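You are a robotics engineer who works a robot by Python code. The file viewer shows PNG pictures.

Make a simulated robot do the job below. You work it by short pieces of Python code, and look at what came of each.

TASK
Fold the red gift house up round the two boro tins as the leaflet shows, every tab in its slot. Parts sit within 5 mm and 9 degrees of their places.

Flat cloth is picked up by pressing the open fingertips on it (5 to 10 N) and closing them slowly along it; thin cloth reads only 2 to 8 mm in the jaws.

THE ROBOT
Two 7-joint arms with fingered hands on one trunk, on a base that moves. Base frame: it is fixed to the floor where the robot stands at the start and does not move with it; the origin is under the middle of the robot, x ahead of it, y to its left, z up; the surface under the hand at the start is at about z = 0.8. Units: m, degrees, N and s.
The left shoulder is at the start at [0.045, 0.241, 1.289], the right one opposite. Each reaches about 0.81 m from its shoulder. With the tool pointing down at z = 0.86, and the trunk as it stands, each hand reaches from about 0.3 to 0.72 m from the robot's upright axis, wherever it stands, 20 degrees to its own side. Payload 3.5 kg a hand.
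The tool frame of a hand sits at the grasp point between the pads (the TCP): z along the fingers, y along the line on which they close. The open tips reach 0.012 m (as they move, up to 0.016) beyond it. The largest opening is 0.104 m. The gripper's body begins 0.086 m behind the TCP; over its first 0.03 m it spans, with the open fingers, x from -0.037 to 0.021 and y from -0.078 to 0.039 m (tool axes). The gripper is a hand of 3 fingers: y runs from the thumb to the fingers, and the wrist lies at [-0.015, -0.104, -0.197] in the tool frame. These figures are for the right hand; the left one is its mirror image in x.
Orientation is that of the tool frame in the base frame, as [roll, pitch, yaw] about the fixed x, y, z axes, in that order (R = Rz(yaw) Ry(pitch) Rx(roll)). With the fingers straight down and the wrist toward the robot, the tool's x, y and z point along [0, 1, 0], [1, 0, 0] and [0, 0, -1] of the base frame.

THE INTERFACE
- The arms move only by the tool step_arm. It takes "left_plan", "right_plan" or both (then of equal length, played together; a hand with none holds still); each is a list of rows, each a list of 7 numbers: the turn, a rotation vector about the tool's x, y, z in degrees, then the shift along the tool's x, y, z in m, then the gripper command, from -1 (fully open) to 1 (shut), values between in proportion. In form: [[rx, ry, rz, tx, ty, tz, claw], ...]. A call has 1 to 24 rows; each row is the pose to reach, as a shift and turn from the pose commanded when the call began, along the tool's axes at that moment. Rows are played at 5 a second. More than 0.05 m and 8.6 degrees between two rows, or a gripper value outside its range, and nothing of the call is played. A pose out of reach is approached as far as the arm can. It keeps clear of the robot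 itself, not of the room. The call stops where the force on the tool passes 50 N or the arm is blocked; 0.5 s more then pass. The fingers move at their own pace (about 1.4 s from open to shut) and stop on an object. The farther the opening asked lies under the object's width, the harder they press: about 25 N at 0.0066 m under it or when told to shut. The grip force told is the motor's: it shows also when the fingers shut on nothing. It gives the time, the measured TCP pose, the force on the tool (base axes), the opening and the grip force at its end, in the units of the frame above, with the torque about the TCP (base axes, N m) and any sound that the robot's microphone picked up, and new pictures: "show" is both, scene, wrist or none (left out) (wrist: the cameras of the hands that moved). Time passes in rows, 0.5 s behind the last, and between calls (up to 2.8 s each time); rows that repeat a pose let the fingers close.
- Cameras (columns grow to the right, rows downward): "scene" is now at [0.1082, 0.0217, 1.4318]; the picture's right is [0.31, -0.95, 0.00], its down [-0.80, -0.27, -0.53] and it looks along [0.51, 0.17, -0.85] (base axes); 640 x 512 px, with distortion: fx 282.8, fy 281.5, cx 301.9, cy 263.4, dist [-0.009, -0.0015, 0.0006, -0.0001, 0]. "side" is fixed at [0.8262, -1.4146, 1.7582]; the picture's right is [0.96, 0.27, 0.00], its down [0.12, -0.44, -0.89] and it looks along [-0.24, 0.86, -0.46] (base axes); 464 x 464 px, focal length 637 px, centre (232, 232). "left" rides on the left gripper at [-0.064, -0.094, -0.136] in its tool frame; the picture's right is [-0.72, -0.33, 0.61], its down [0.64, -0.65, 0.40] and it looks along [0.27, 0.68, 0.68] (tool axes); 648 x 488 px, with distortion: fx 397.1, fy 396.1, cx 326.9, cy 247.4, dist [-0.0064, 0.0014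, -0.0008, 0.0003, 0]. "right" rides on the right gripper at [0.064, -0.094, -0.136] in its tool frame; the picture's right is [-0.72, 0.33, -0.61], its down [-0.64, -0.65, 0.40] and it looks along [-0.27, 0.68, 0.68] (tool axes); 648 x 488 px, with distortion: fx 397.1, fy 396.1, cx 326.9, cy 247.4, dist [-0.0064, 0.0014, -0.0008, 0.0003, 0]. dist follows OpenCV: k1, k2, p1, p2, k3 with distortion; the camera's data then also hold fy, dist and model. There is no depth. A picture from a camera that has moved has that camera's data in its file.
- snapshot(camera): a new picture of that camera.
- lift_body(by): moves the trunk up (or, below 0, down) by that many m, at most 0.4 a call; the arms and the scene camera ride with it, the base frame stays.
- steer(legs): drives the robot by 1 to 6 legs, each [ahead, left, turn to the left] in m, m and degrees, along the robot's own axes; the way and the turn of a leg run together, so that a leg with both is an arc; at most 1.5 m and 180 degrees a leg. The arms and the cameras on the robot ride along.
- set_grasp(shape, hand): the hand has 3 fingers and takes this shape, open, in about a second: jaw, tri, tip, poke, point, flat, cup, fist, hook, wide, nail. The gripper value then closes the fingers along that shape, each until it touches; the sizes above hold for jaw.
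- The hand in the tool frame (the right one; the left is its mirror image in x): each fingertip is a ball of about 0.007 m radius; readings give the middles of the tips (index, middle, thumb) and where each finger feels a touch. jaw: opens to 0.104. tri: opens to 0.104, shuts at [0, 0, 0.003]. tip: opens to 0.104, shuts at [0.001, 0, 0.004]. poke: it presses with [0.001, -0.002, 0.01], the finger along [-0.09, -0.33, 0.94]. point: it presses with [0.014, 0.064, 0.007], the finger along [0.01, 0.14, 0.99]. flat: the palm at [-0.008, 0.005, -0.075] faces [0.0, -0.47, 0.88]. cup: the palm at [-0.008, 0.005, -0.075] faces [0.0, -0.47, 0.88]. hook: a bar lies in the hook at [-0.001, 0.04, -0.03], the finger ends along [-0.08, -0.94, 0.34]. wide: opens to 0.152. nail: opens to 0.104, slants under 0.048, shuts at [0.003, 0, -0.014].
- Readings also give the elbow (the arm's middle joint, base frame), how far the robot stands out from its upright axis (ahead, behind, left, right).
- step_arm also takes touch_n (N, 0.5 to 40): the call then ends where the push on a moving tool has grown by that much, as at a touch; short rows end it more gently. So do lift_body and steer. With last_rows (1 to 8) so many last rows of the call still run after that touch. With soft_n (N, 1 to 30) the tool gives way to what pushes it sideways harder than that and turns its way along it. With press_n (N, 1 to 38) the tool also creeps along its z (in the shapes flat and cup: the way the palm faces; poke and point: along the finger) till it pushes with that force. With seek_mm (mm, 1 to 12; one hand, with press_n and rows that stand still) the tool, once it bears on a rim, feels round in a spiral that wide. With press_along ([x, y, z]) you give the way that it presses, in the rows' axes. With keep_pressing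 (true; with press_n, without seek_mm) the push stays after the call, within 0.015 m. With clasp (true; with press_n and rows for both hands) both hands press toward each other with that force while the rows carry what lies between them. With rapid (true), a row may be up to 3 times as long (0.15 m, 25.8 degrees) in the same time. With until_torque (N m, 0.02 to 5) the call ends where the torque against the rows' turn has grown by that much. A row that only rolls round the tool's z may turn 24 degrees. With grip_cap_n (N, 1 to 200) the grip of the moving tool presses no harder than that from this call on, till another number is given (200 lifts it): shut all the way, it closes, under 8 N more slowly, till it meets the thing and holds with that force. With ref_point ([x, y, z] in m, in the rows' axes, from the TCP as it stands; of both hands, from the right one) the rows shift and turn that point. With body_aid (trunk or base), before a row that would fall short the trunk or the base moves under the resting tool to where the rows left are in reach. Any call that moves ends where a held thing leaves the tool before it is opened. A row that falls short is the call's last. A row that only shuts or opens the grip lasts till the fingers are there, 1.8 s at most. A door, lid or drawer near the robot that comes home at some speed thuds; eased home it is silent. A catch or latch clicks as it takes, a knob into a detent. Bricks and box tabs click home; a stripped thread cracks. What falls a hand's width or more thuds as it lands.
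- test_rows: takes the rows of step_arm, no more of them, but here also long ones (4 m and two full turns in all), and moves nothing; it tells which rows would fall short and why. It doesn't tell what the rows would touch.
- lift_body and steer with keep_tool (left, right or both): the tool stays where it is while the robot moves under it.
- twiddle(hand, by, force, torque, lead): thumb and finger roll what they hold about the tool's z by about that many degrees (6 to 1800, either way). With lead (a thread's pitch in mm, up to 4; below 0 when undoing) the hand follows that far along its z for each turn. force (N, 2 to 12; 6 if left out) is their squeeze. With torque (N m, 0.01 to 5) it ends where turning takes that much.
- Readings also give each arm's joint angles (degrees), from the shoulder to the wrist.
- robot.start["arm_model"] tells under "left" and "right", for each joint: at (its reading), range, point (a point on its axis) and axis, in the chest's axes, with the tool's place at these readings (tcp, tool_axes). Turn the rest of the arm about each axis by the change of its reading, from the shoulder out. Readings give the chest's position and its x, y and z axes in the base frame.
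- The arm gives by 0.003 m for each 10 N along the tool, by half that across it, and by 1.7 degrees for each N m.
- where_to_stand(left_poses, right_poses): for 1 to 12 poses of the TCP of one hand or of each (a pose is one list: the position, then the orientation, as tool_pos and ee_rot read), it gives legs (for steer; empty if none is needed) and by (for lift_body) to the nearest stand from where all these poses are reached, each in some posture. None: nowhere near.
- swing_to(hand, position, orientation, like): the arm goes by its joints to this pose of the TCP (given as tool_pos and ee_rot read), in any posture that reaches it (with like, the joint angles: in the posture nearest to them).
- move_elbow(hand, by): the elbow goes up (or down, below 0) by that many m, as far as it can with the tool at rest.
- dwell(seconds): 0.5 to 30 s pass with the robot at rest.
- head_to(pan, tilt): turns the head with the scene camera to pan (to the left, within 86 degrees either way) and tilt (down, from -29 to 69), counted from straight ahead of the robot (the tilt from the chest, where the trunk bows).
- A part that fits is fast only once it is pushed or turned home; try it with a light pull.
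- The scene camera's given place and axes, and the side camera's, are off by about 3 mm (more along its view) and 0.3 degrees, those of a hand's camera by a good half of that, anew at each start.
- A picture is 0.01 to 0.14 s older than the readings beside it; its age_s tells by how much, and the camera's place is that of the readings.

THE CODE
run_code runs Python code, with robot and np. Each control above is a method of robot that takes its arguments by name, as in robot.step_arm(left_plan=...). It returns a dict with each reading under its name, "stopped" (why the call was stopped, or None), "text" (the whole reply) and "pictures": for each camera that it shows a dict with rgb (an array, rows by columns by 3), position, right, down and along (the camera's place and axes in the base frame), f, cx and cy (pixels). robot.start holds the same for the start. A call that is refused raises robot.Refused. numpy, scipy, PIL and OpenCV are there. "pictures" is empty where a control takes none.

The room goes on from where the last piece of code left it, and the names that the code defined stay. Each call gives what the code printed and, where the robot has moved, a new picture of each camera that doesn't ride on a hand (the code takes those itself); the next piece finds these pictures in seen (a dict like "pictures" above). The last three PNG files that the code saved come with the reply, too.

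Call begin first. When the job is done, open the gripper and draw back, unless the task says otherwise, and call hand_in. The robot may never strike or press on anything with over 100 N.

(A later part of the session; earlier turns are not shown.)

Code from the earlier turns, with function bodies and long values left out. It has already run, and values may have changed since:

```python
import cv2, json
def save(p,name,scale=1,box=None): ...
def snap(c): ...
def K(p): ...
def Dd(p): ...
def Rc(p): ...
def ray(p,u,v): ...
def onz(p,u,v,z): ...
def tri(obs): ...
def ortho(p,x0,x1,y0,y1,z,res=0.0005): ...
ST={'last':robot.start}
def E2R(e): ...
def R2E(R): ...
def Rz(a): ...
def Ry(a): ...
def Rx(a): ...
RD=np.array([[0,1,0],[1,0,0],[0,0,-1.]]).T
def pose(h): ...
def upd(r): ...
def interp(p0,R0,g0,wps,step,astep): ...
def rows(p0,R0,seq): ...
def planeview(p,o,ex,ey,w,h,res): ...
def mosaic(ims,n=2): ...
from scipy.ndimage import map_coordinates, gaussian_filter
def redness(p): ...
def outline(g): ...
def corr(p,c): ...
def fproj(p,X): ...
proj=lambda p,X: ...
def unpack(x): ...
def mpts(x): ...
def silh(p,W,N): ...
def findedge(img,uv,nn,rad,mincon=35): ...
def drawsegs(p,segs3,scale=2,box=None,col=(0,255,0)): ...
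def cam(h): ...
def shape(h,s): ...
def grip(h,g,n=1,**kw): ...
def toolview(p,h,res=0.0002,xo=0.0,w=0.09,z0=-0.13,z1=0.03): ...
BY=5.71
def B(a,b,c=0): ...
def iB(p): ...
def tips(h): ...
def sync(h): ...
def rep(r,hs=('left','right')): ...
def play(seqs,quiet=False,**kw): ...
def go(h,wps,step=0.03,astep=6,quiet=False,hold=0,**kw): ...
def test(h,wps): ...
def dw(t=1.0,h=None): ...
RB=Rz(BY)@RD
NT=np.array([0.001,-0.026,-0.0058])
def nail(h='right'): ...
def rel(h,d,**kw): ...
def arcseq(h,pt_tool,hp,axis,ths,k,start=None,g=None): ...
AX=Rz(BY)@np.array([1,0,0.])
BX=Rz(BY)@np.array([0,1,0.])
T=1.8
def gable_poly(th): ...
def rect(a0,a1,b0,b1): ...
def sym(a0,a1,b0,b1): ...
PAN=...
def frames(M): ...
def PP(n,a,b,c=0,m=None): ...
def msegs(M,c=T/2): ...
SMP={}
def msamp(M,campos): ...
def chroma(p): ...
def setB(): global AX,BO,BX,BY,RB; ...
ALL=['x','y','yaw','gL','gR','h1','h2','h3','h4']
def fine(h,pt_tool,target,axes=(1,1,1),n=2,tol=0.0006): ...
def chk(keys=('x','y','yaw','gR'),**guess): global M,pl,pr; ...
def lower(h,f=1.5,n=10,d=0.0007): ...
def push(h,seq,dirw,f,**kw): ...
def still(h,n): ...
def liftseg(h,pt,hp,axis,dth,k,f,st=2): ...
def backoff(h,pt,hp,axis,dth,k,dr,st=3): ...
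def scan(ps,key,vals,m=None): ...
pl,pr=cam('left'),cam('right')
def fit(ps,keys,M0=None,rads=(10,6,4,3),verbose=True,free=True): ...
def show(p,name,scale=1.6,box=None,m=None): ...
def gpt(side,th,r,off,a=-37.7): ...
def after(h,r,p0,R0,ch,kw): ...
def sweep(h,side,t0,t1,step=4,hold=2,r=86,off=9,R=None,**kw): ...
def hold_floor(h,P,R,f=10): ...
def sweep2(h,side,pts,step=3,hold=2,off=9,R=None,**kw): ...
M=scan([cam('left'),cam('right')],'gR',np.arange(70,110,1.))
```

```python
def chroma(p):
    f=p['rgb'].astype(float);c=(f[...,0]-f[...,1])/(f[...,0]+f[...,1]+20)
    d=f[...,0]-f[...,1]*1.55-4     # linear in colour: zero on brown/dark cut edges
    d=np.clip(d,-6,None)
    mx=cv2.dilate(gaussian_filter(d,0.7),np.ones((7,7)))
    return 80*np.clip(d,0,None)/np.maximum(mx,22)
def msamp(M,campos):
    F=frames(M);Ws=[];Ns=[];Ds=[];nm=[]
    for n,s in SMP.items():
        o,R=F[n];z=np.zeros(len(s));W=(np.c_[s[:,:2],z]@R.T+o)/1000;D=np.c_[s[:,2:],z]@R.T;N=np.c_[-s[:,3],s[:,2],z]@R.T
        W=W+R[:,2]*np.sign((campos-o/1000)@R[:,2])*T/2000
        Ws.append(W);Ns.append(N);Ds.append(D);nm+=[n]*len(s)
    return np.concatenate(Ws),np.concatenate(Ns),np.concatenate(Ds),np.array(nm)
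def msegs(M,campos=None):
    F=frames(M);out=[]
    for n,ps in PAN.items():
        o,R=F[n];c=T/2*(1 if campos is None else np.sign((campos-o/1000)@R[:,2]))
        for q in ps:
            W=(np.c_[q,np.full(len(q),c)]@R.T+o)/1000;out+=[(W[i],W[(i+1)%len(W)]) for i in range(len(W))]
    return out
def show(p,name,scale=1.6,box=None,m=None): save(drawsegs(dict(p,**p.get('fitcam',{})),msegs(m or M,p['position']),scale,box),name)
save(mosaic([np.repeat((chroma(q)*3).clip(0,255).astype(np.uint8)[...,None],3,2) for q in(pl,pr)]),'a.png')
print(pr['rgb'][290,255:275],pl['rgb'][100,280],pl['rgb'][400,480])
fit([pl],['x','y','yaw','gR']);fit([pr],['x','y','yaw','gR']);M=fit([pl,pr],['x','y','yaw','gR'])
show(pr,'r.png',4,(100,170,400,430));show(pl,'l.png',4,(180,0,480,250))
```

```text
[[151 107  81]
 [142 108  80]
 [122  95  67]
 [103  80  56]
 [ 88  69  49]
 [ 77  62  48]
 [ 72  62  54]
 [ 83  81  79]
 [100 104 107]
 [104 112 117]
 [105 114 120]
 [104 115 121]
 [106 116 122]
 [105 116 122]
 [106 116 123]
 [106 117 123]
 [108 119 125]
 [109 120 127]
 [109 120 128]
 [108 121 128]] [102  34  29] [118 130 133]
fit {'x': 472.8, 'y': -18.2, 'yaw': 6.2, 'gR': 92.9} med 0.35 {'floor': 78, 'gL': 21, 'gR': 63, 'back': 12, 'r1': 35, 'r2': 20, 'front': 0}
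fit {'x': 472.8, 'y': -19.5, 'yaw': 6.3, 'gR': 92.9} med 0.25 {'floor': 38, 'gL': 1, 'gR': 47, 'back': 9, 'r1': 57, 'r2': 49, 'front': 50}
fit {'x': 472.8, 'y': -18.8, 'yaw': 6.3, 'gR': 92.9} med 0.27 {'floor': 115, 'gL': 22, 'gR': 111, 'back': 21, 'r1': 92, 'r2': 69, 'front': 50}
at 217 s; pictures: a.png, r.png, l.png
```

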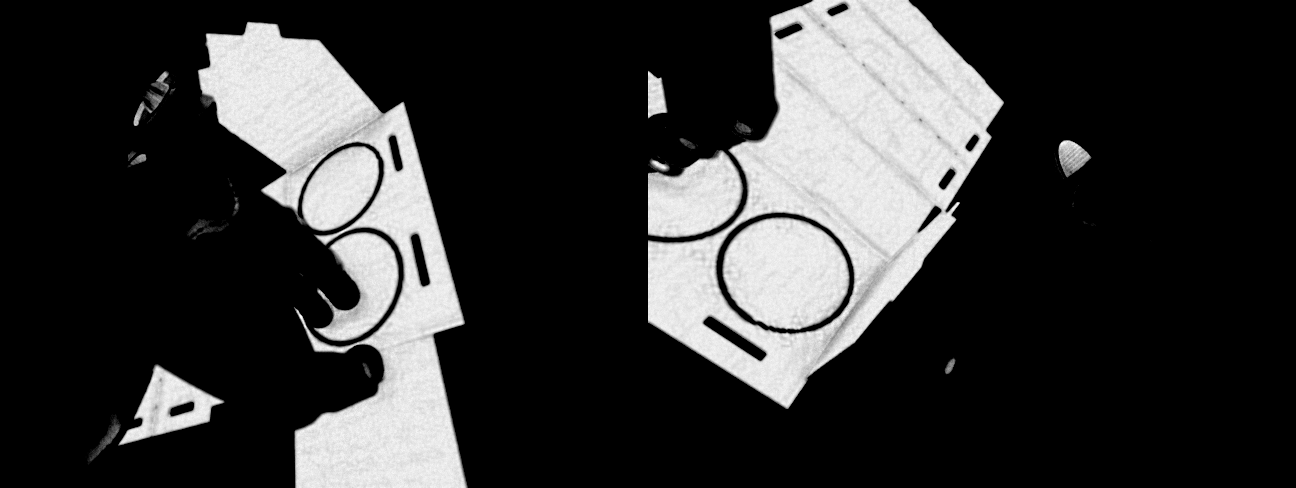

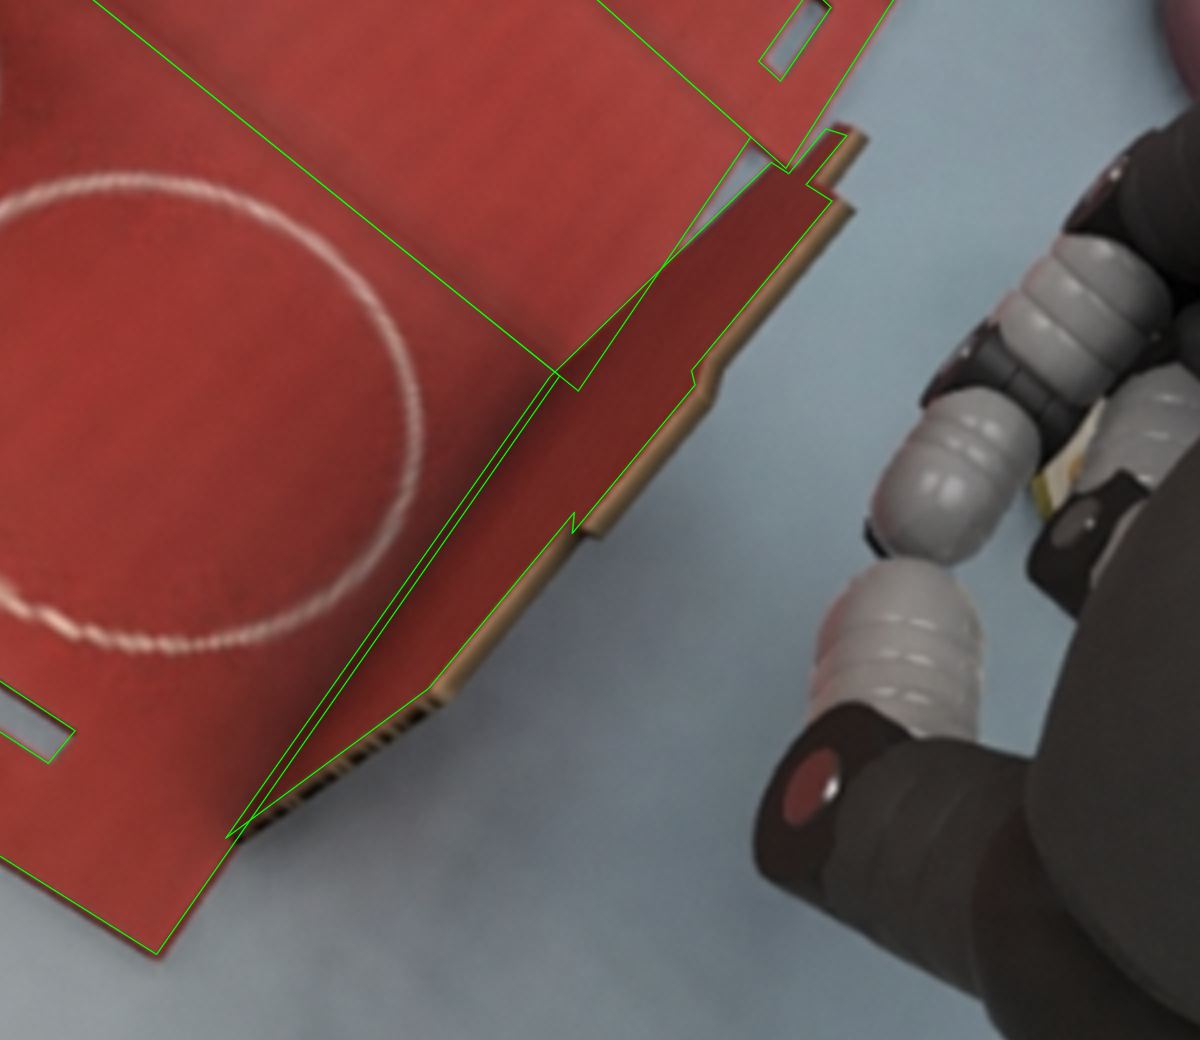

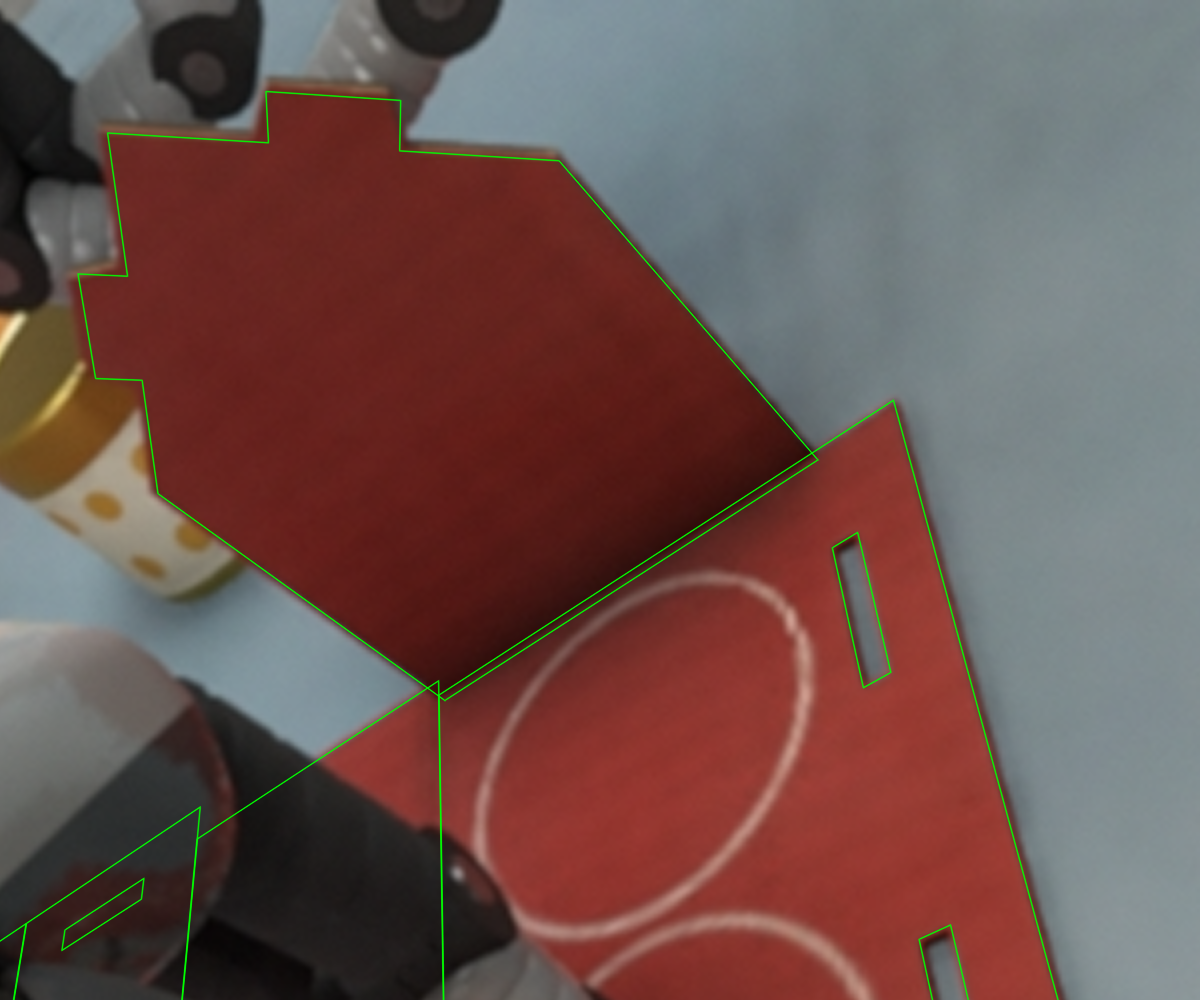

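```python
_fe=findedge
def findedge(img,uv,nn,rad,mincon=35):
    e,ok=_fe(img,uv,nn,rad,mincon);return e+nn*0.45,ok
setB()
rel('left',[0,0,0.02],step=0.005,quiet=True)
RnL=Rz(BY-90)@Ry(-4)@RD;NTL=NT*[-1,1,1]
go('left',[(B(-40,150,70),RnL)],step=0.02)
shape('left','nail');grip('left',0.1)
go('right',[(B(-38,-115,150),RB)],step=0.02)
shape('right','jaw');grip('right',0.0,grip_cap_n=200)
Rh=Rz(BY+5)@RD
go('right',[(B(-35,-22,150),Rh),(B(-35,-22,40),Rh)],step=0.02)
hold_floor('right',B(-35,-22),Rh,14)
go('left',[(B(-37.7,174,30)-RnL@NTL,RnL),(B(-37.7,174,5)-RnL@NTL,RnL)],step=0.012,hold=2)
print(ST['last']['left_fingertips'],ST['last']['left_joint angles'])
chk(ALL[:5]);show(pl,'l.png');show(pr,'r.png')
```

```text
t=219.7 left B=[-41.6 151.1  66.2] err=[-1.6  1.1 -3.8] aerr=0.2 F=[0.7, 0.3, -1.1] w=0.0281 gf=0.1 touch=None
left nail [[-0.0009, 0.0543, 0.0026], [0.0095, -0.0027, -0.0422], [-0.0002, -0.0575, 0.0022]] 0.0939
left g 0.1 [[-0.0012, 0.0299, -0.0141], [0.0085, -0.0039, -0.0464], [0.0007, -0.0311, -0.0139]] 0.0473 0.1 None
 t=223.6 right B=[ -36.7 -114.1  150.2] err=[1.  0.6 0.1] aerr=0.2 F=[-0.4, -0.2, -0.2] w=0.0028 gf=0.0 touch=None
right jaw [[0.0051, 0.0579, 0.0032], [-0.0111, 0.0546, 0.0039], [0.0013, -0.057, 0.0027]] 0.0961
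right g 0.0 [[0.0057, 0.0335, 0.0041], [-0.0112, 0.0327, 0.0041], [-0.0002, -0.0341, 0.0037]] 0.0517 0.0 None
 t=229.3 right B=[-38.1 -22.5  39.9] err=[-2.3 -0.4 -0.1] aerr=0.3 F=[-0.2, -0.8, 0.2] w=0.0516 gf=0.0 touch=None
STOP: stopped in row 7 (right hand): the force on the tool changed by as much as was asked; the commanded pose now lies on the row's line, as far along as the tool got
 t=232.1 right B=[-34.5 -21.3  13.9] err=[ 0.6  0.5 -0. ] aerr=0.2 F=[-0.4, 0.8, 1.5] w=0.0517 gf=0.1 touch=[None, [-0.0078, 0.0314, 0.0109], None]
 t=233.8 right B=[-33.4 -18.4  12.2] err=[1.7 3.4 4.2] aerr=0.4 F=[-1.21, -1.98, 12.87] w=0.0519 gf=0.1 touch=[[0.0098, 0.0352, 0.0126], [-0.011, 0.0314, 0.0121], [0.0032, -0.0391, 0.0119]]
   > right_still pressing with: 14
 t=236.6 left B=[-36.6 148.8  -4.4] err=[ 0.   0.9 -4.1] aerr=0.2 F=[0.03, 0.28, -0.11] w=0.0459 gf=0.0 touch=None
   > right_still pressing with: 14
[[-0.0012, 0.0299, -0.0141], [0.0089, -0.0036, -0.0469], [-0.0009, -0.0312, -0.014]] [34.4, 32.5, -54.4, 79.0, 81.2, -53.7, -63.9]
fit {'x': 473.2, 'y': -19.3, 'yaw': 6.1, 'gL': -0.1, 'gR': 93.0} med 0.24 {'floor': 154, 'gL': 65, 'gR': 47, 'back': 24, 'r1': 37, 'r2': 34, 'front': 53}
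at 237 s; pictures: scene, side, l.png, r.png
```

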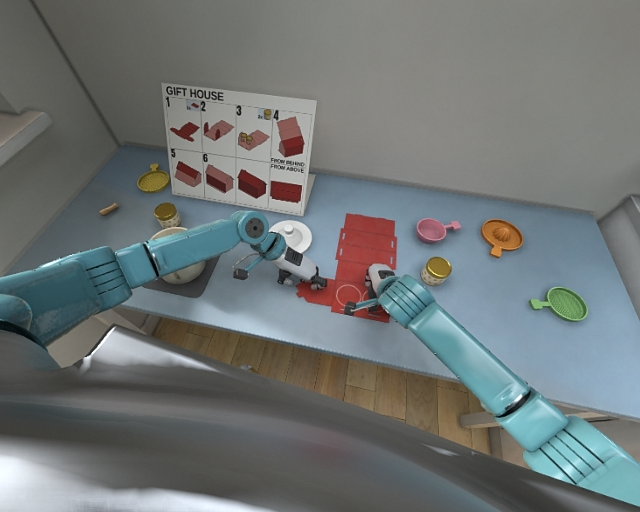

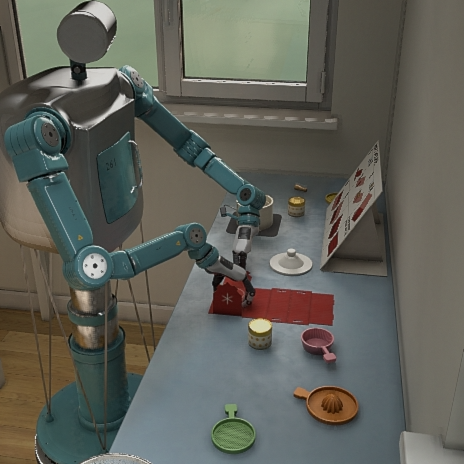

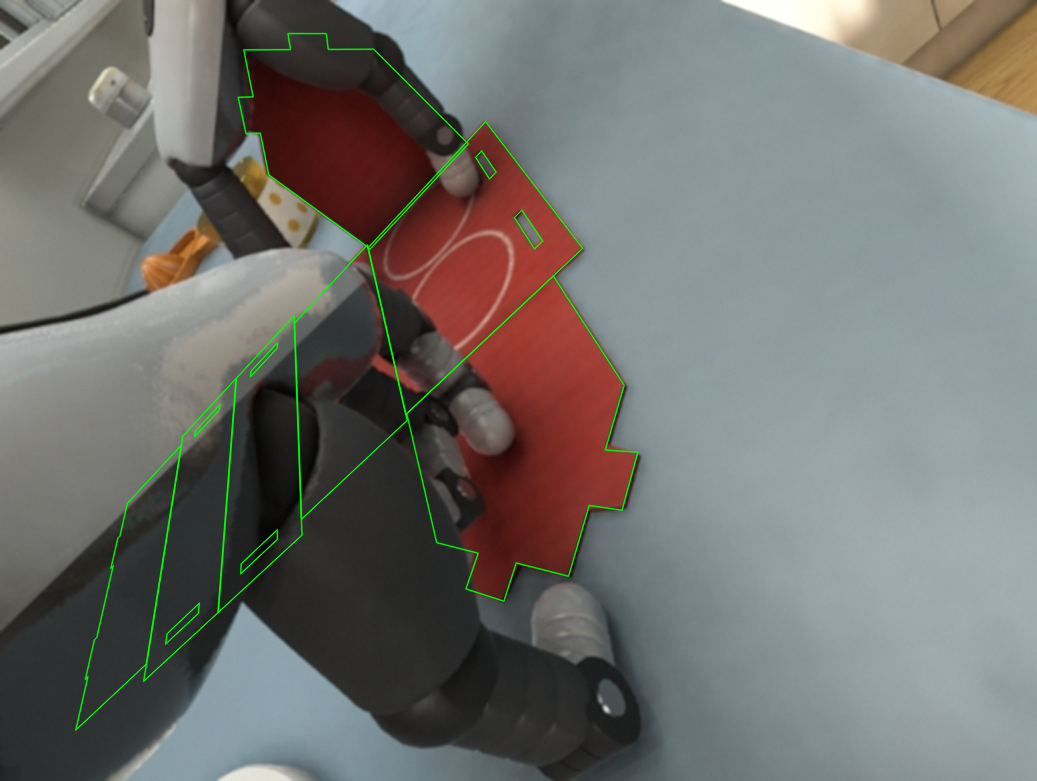

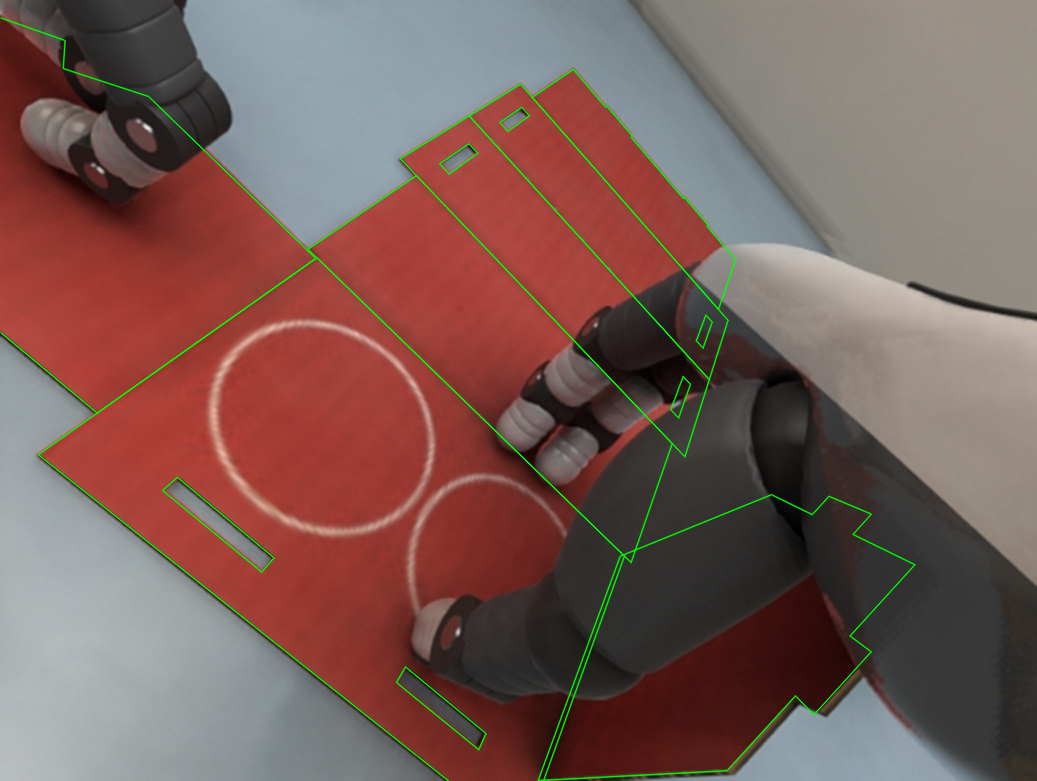

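```python
sync('left')
M=fit([pl],['x','y','yaw'],free=False);setB()
def nail(h='right'):
    p,R=pose(h);return np.round(iB(p+R@(NT if h=='right' else NTL)),1)
print(nail('left'))
rel('left',AX*(-37.7-nail('left')[0])/1000,quiet=True)
lower('left',1.5)
rel('left',-BX*(nail('left')[1]-168)/1000,step=0.001,hold=2)
push('left',still('left',10),-BX,4);print(nail('left'))
ims=[]
for i,dth in enumerate([12,12,12,12,8]):
    r=liftseg('left',NTL,B(-38,68.2,0.5),AX,dth,0.4 if i<4 else 0,4)
    n=nail('left');th=np.degrees(np.arctan2(n[2],n[1]-68.2));print(n,th,np.hypot(n[2],n[1]-68.2))
    pl=cam('left');M=fit([pl],['x','y','yaw','gL'],dict(M,gL=th+1));ims.append(pl)
    if np.linalg.norm(r['left_contact_force'])<1.5 or abs(M['gL']-th)>5: break
show(pl,'l.png');show(cam('right'),'r.png')
```

```text
fit {'x': 472.4, 'y': -18.1, 'yaw': 6.2} med 0.44 {'floor': 79, 'gL': 47, 'gR': 32, 'back': 8, 'r1': 0, 'r2': 0, 'front': 0}
[-37.6 174.3  -0.3]
 t=244.6 left B=[-38.  147.2  -5.1] err=[-0.4 -0.4  1.3] aerr=0.1 F=[-0.17, 0.32, 3.57] w=0.0465 gf=0.0 touch=[None, None, [0.0024, -0.0259, -0.0063]]
   > right_still pressing with: 14
 t=246.6 left B=[-36.4 142.6  -5.5] err=[1.2 0.5 0.9] aerr=0.2 F=[-0.23, 1.73, 5.15] w=0.0457 gf=0.0 touch=[None, None, [0.0023, -0.0265, -0.0059]]
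   > right_still pressing with: 14
 t=248.9 left B=[-37.5 140.1  -5. ] err=[0.1 1.2 1.4] aerr=0.2 F=[-0.11, 2.27, 6.05] w=0.0463 gf=0.0 touch=[None, None, [0.0023, -0.026, -0.0062]]
   > right_still pressing with: 14
[-38.6 166.4  -0.8]
 t=250.8 left B=[-38.1 128.8   9.8] err=[-0.5  1.3 -1. ] aerr=0.3 F=[0.0, 0.1, -0.2] w=0.0443 gf=0.1 touch=None
   > right_still pressing with: 14
[-39.1 154.7  16. ] 10.479616987762205 87.9673234786645
fit {'x': 472.3, 'y': -19.2, 'yaw': 6.1, 'gL': -0.7} med 0.29 {'floor': 80, 'gL': 42, 'gR': 30, 'back': 2, 'r1': 8, 'r2': 4, 'front': 0}
at 251 s; pictures: scene, side, l.png, r.png
```

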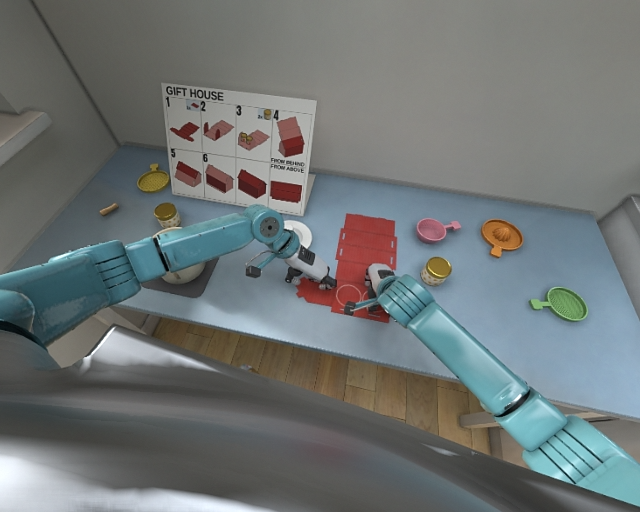

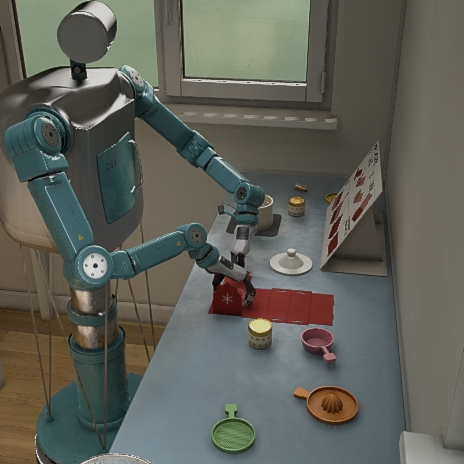

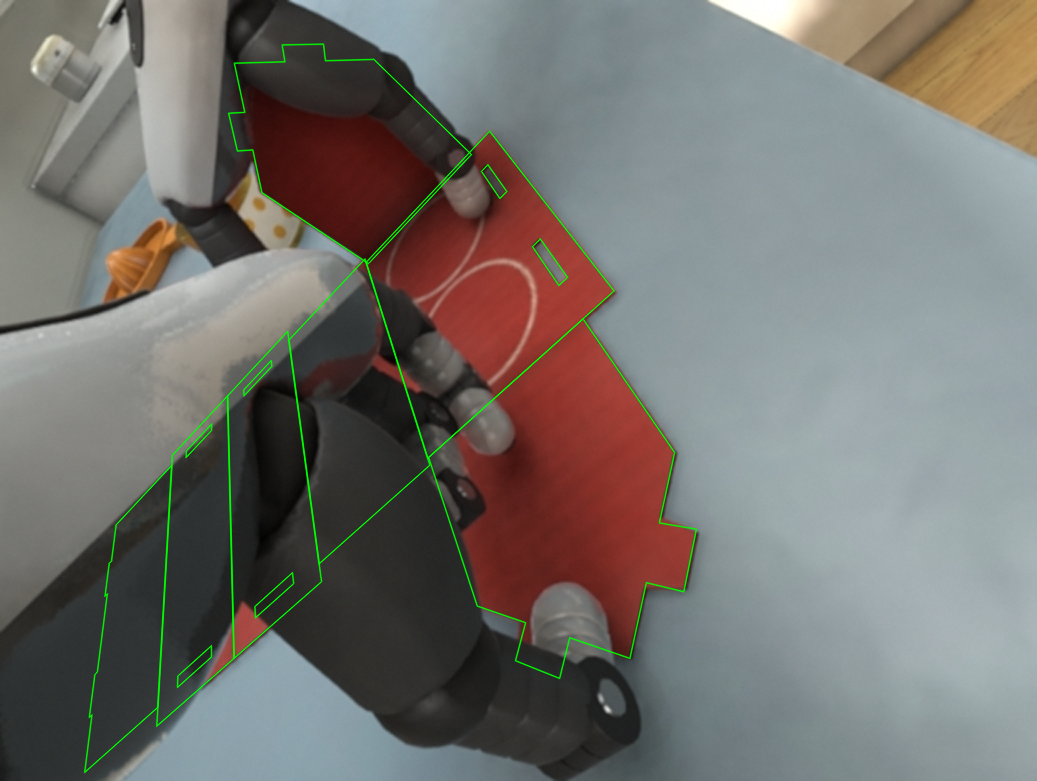

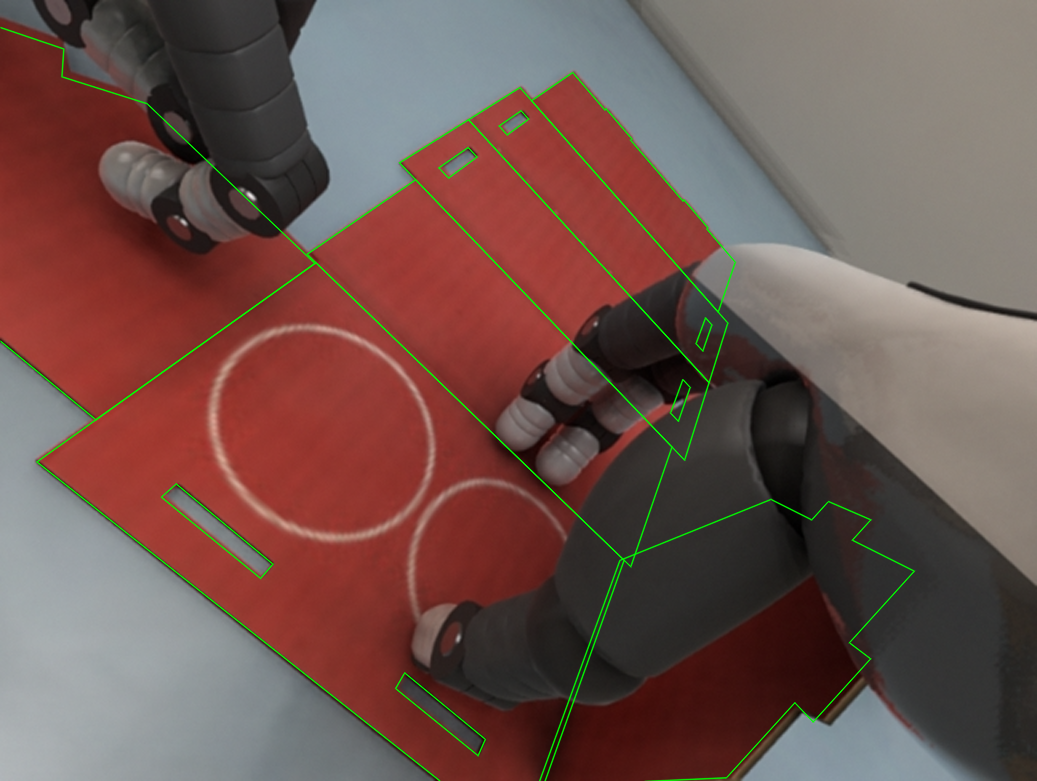

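```python
setB()
go('left',[(B(-37.7,173,12)-RnL@NTL,RnL),(B(-37.7,171,3)-RnL@NTL,RnL)],step=0.008,hold=2)
pl=cam('left');M=fit([pl],['x','y','yaw'],dict(M,gL=0),free=False);setB();print(nail('left'))
rel('left',AX*(-37.7-nail('left')[0])/1000,quiet=True)
lower('left',0.8,12,0.0005)
for i in range(8):
    r=rel('left',-BX*0.0012,hold=4);F=r['left_mean force']
    if F[1]>2.0+0.4*max(F[2],0): break
r=push('left',still('left',8),-BX,4.5);print(nail('left'))
save(cam('left'),'l.png',3,(250,250,480,450))
```

```text
t=252.3 left B=[-37.1 146.4  -3.4] err=[-0.4  1.3 -1.8] aerr=0.1 F=[0.36, 0.02, -0.2] w=0.0443 gf=0.1 touch=None
   > right_still pressing with: 14
fit {'x': 471.9, 'y': -17.5, 'yaw': 6.3} med 0.42 {'floor': 80, 'gL': 45, 'gR': 33, 'back': 5, 'r1': 0, 'r2': 0, 'front': 0}
[-37.6 171.1   0.6]
 t=258.9 left B=[-34.8 144.8  -5.8] err=[ 1.2  0.2 -0.4] aerr=0.0 F=[-0.29, -0.34, 1.36] w=0.0463 gf=0.1 touch=[None, None, [0.0013, -0.0258, -0.0059]]
   > right_still pressing with: 14
 t=260.0 left B=[-35.  144.1  -5.8] err=[ 1.   0.7 -0.4] aerr=0.0 F=[0.05, 0.83, 2.39] w=0.0463 gf=0.1 touch=[None, None, [0.0032, -0.0263, -0.0061]]
   > right_still pressing with: 14
 t=261.1 left B=[-35.5 143.1  -4.1] err=[0.5 0.9 1.3] aerr=0.0 F=[-0.31, 0.64, 2.2] w=0.0463 gf=0.1 touch=[None, None, [0.0018, -0.026, -0.0056]]
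   > right_still pressing with: 14
 t=262.4 left B=[-37.1 142.8  -5.1] err=[-1.   1.8  0.3] aerr=0.0 F=[0.22, 0.44, 1.62] w=0.0445 gf=0.1 touch=[None, None, [0.0015, -0.0292, -0.0071]]
   > right_still pressing with: 14
 t=263.5 left B=[-36.5 141.4  -4.7] err=[-0.5  1.6  0.7] aerr=0.0 F=[0.12, 0.71, 2.21] w=0.0461 gf=0.0 touch=[None, None, [0.0029, -0.0254, -0.006]]
   > right_still pressing with: 14
 t=264.7 left B=[-36.5 139.4  -5. ] err=[-0.5  0.8  0.4] aerr=0.0 F=[-0.85, 0.4, 2.47] w=0.0468 gf=0.0 touch=[None, None, [0.0033, -0.0271, -0.006]]
   > right_still pressing with: 14
 t=266.0 left B=[-36.1 138.8  -5.7] err=[-0.   1.4 -0.3] aerr=0.0 F=[-0.13, 0.57, 1.66] w=0.0458 gf=0.2 touch=[None, None, [0.0016, -0.0268, -0.0058]]
   > right_still pressing with: 14
 t=267.4 left B=[-35.4 137.2  -5.9] err=[ 0.7  1.  -0.5] aerr=0.1 F=[-0.41, 2.76, 2.9] w=0.0458 gf=0.1 touch=[None, None, [0.0004, -0.026, -0.0073]]
   > right_still pressing with: 14
 t=268.4 left B=[-35.  137.2  -6. ] err=[ 1.1  2.2 -0.6] aerr=0.3 F=[-1.04, 5.56, 3.74] w=0.046 gf=0.1 touch=[None, None, [0.0002, -0.0259, -0.0069]]
   > right_still pressing with: 14
 t=270.6 left B=[-35.5 137.2  -6. ] err=[ 0.6  1.4 -0.6] aerr=0.3 F=[-1.49, 4.37, 3.32] w=0.0463 gf=0.1 touch=[None, None, [0.001, -0.0255, -0.0071]]
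   > right_still pressing with: 14
[-36.6 163.5  -1.9]
at 271 s; pictures: scene, side, l.png
```

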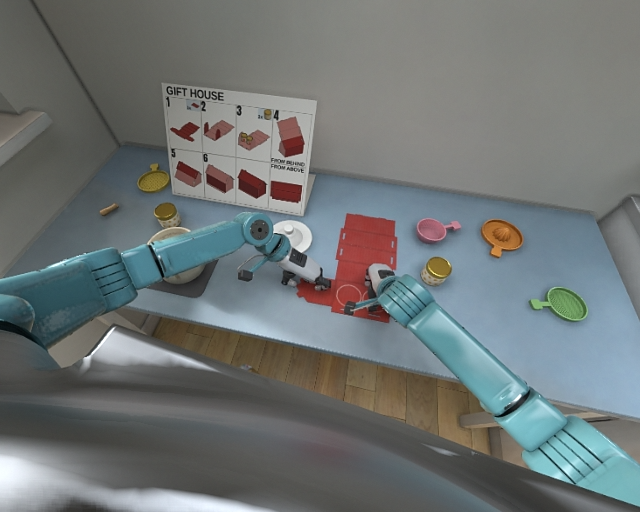

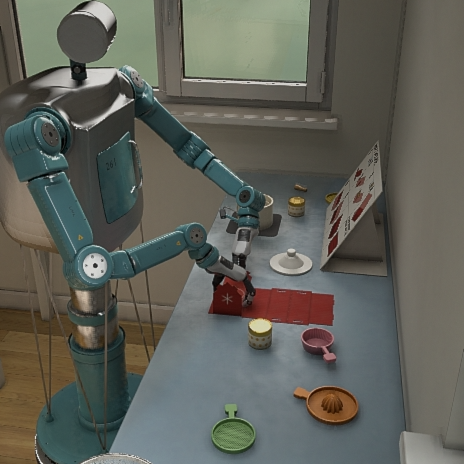

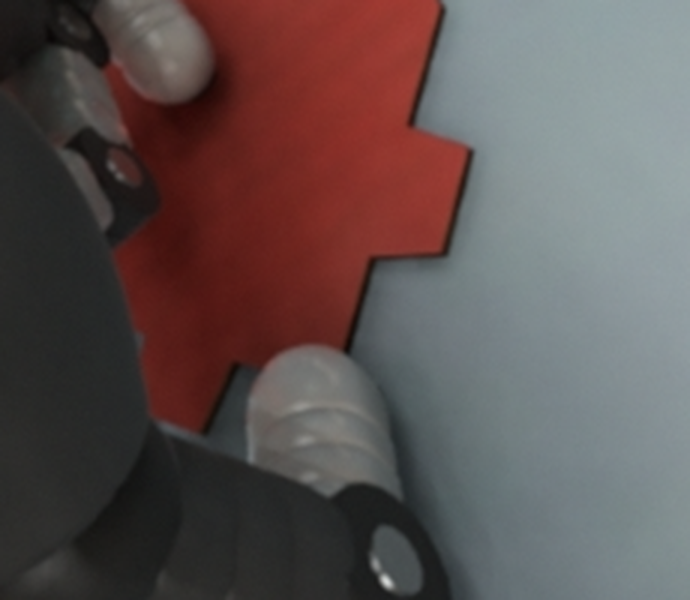

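```python
ims=[]
for i,dth in enumerate([12,12,12,12,8]):
    r=liftseg('left',NTL,B(-38,68.2,0.5),AX,dth,0.4 if i<4 else 0,4)
    n=nail('left');th=np.degrees(np.arctan2(n[2],n[1]-68.2));print(n,th,np.hypot(n[2],n[1]-68.2))
    pl=cam('left');M=fit([pl],['x','y','yaw','gL'],dict(M,gL=th+1));ims.append(pl)
    if np.linalg.norm(r['left_contact_force'])<1.5 or abs(M['gL']-th)>5: break
show(pl,'l.png');show(cam('right'),'r.png')
```

```text
t=272.3 left B=[-35.7 136.1  12. ] err=[ 0.4  1.2 -0. ] aerr=0.5 F=[0.2, 3.6, 0.4] w=0.0471 gf=0.1 touch=[None, None, [-0.0007, -0.0272, -0.006]]
   > right_still pressing with: 14
[-36.8 162.   18.1] 10.921771563017886 95.53036166580759
fit {'x': 473.4, 'y': -20.0, 'yaw': 6.2, 'gL': 9.8} med 0.33 {'floor': 80, 'gL': 43, 'gR': 31, 'back': 5, 'r1': 6, 'r2': 1, 'front': 0}
 t=274.3 left B=[-36.  132.7  28.2] err=[ 0.1  1.5 -1. ] aerr=0.2 F=[0.5, 2.9, 0.2] w=0.0455 gf=0.1 touch=[None, None, [-0.0011, -0.0261, -0.007]]
   > right_still pressing with: 14
[-37.  158.   36.5] 22.11971609780318 96.93446239599207
fit {'x': 471.9, 'y': -18.4, 'yaw': 6.0, 'gL': 22.5} med 0.33 {'floor': 72, 'gL': 45, 'gR': 23, 'back': 3, 'r1': 2, 'r2': 28, 'front': 0}
 t=276.1 left B=[-35.9 122.5  44.8] err=[0.2 1.  0.6] aerr=0.3 F=[-1.0, 3.5, 2.8] w=0.0464 gf=0.0 touch=[None, None, [-0.0011, -0.0271, -0.0071]]
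   > right_still pressing with: 14
[-36.9 147.   55.3] 35.06028166853249 96.26801130178185
fit {'x': 472.8, 'y': -19.0, 'yaw': 6.0, 'gL': 34.4} med 0.28 {'floor': 76, 'gL': 58, 'gR': 18, 'back': 3, 'r1': 1, 'r2': 34, 'front': 13}
 t=277.8 left B=[-36.  111.7  58.3] err=[0.1 1.3 0.4] aerr=0.4 F=[-1.2, 1.1, 2.2] w=0.0457 gf=0.0 touch=[None, None, [-0.0006, -0.0264, -0.0063]]
   > right_still pressing with: 14
[-36.9 135.3  70.6] 46.45600624226686 97.40005133468873
fit {'x': 474.1, 'y': -19.3, 'yaw': 6.0, 'gL': 46.3} med 0.22 {'floor': 71, 'gL': 58, 'gR': 15, 'back': 6, 'r1': 0, 'r2': 35, 'front': 18}
 t=279.0 left B=[-35.5 100.   66.8] err=[0.5 0.5 1.1] aerr=0.4 F=[-0.2, 2.0, 1.4] w=0.0466 gf=0.1 touch=[None, None, [-0.0016, -0.0262, -0.0064]]
   > right_still pressing with: 14
[-36.5 123.6  79.1] 54.99339824945387 96.57106191815433
fit {'x': 472.1, 'y': -17.7, 'yaw': 6.2, 'gL': 53.7} med 0.21 {'floor': 68, 'gL': 56, 'gR': 1, 'back': 7, 'r1': 0, 'r2': 35, 'front': 16}
at 279 s; pictures: scene, side, l.png, r.png
```

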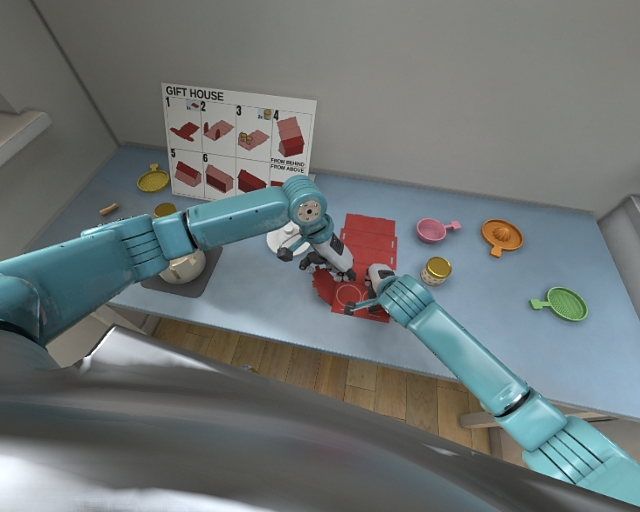

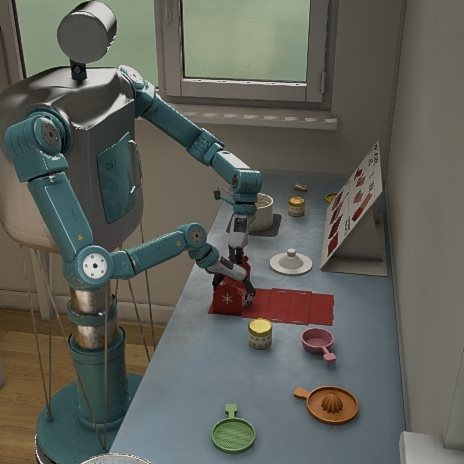

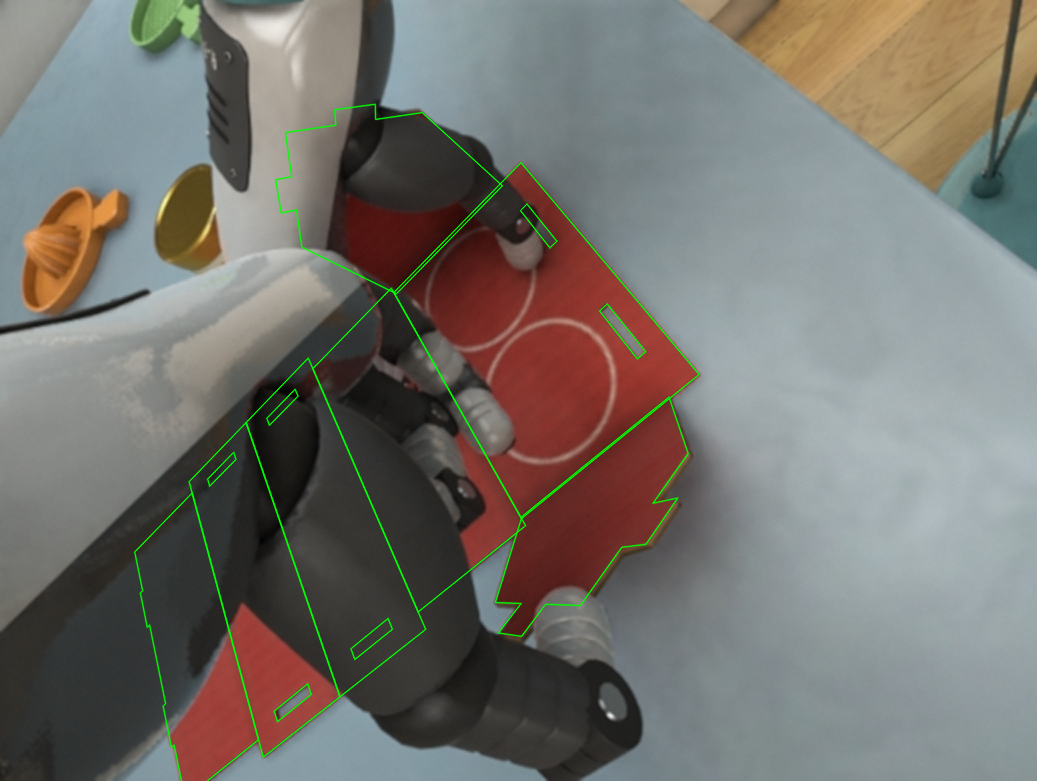

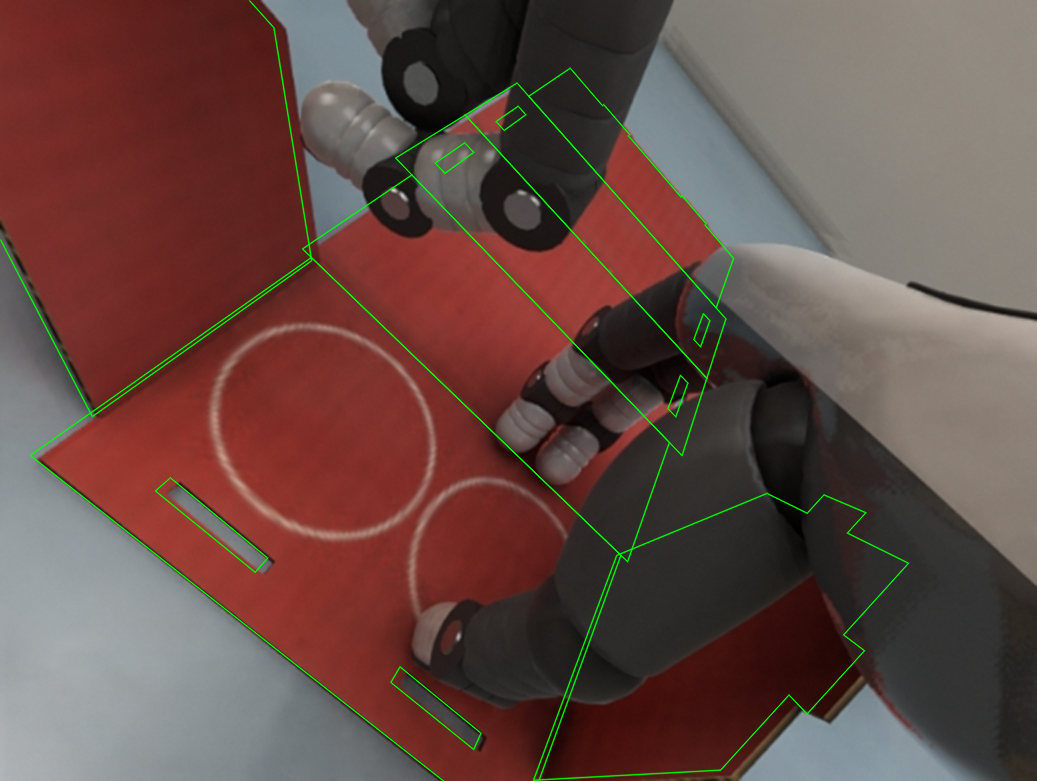

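```python
r=liftseg('left',NTL,B(-38,68.2,0.5),AX,6,0,4)
rel('left',Rz(BY)@np.array([0,0.014,0.012]),step=0.003,hold=2)
go('left',[(B(-38,170,90),RnL),(B(-38,190,80),RB)],step=0.015)
grip('left',0.95,grip_cap_n=5)
def release(h,d=0.012):
    rel(h,[0,0,d],step=0.004,hold=1,quiet=True);sync(h)
release('right')
go('right',[(B(-30,-15,140),Rh)],step=0.02)
Rh2=Rz(BY+80)@RD
go('right',[(B(48,-25,140),Rh2),(B(48,-28,40),Rh2)],step=0.02)
hold_floor('right',B(48,-28),Rh2,9)
M=scan([cam('left'),cam('right')],'gL',np.arange(10,60,1.));chk(ALL[:5]);setB()
show(pl,'l.png');show(pr,'r.png')
```

```text
t=280.1 left B=[-36.   92.   72.9] err=[0.  0.4 1.1] aerr=0.3 F=[-1.2, 3.4, 4.4] w=0.0458 gf=0.0 touch=[None, None, [-0.0015, -0.0261, -0.0068]]
   > right_still pressing with: 14
 t=282.0 left B=[-36.6 105.9  83.4] err=[-0.4  0.3 -0.3] aerr=0.3 F=[-0.26, -0.02, 0.11] w=0.0473 gf=0.0 touch=None
   > right_still pressing with: 14
 t=286.7 left B=[-37.4 189.8  79.5] err=[ 0.5 -0.2 -0.4] aerr=0.2 F=[0.4, -0.1, 0.1] w=0.0473 gf=0.0 touch=None
   > right_still pressing with: 14
left g 0.95 [[-0.0036, 0.0077, -0.0144], [0.0087, -0.0047, -0.0486], [-0.0034, -0.0095, -0.0162]] 0.004 0.0 None
 t=292.2 right B=[-30.3 -13.9 140.4] err=[-0.3  0.8  0.3] aerr=0.2 F=[0.5, -0.4, -0.6] w=0.0517 gf=0.1 touch=None
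 t=296.4 right B=[ 48.9 -27.5  38.9] err=[ 0.6  0.4 -0.8] aerr=0.2 F=[0.5, -0.2, 0.0] w=0.0517 gf=0.0 touch=None
STOP: stopped in row 7 (right hand): the force on the tool changed by as much as was asked; the commanded pose now lies on the row's line, as far along as the tool got
 t=299.1 right B=[ 48.2 -27.   14.6] err=[0.3 1.  0.1] aerr=0.3 F=[0.3, 0.9, 0.8] w=0.0522 gf=0.1 touch=[None, [-0.0081, 0.0327, 0.012], None]
 t=300.8 right B=[ 47.9 -27.   13.3] err=[-0.   1.   2.7] aerr=0.4 F=[-1.51, -0.29, 8.16] w=0.0512 gf=0.1 touch=[[0.0088, 0.0358, 0.0124], [-0.0083, 0.0329, 0.0118], [0.0047, -0.038, 0.0118]]
   > right_still pressing with: 9
fit {'x': 473.5, 'y': -19.1, 'yaw': 6.0, 'gL': 31.1, 'gR': 93.9} med 0.16 {'floor': 51, 'gL': 96, 'gR': 19, 'back': 59, 'r1': 56, 'r2': 35, 'front': 50}
at 301 s; pictures: scene, side, l.png, r.png
```

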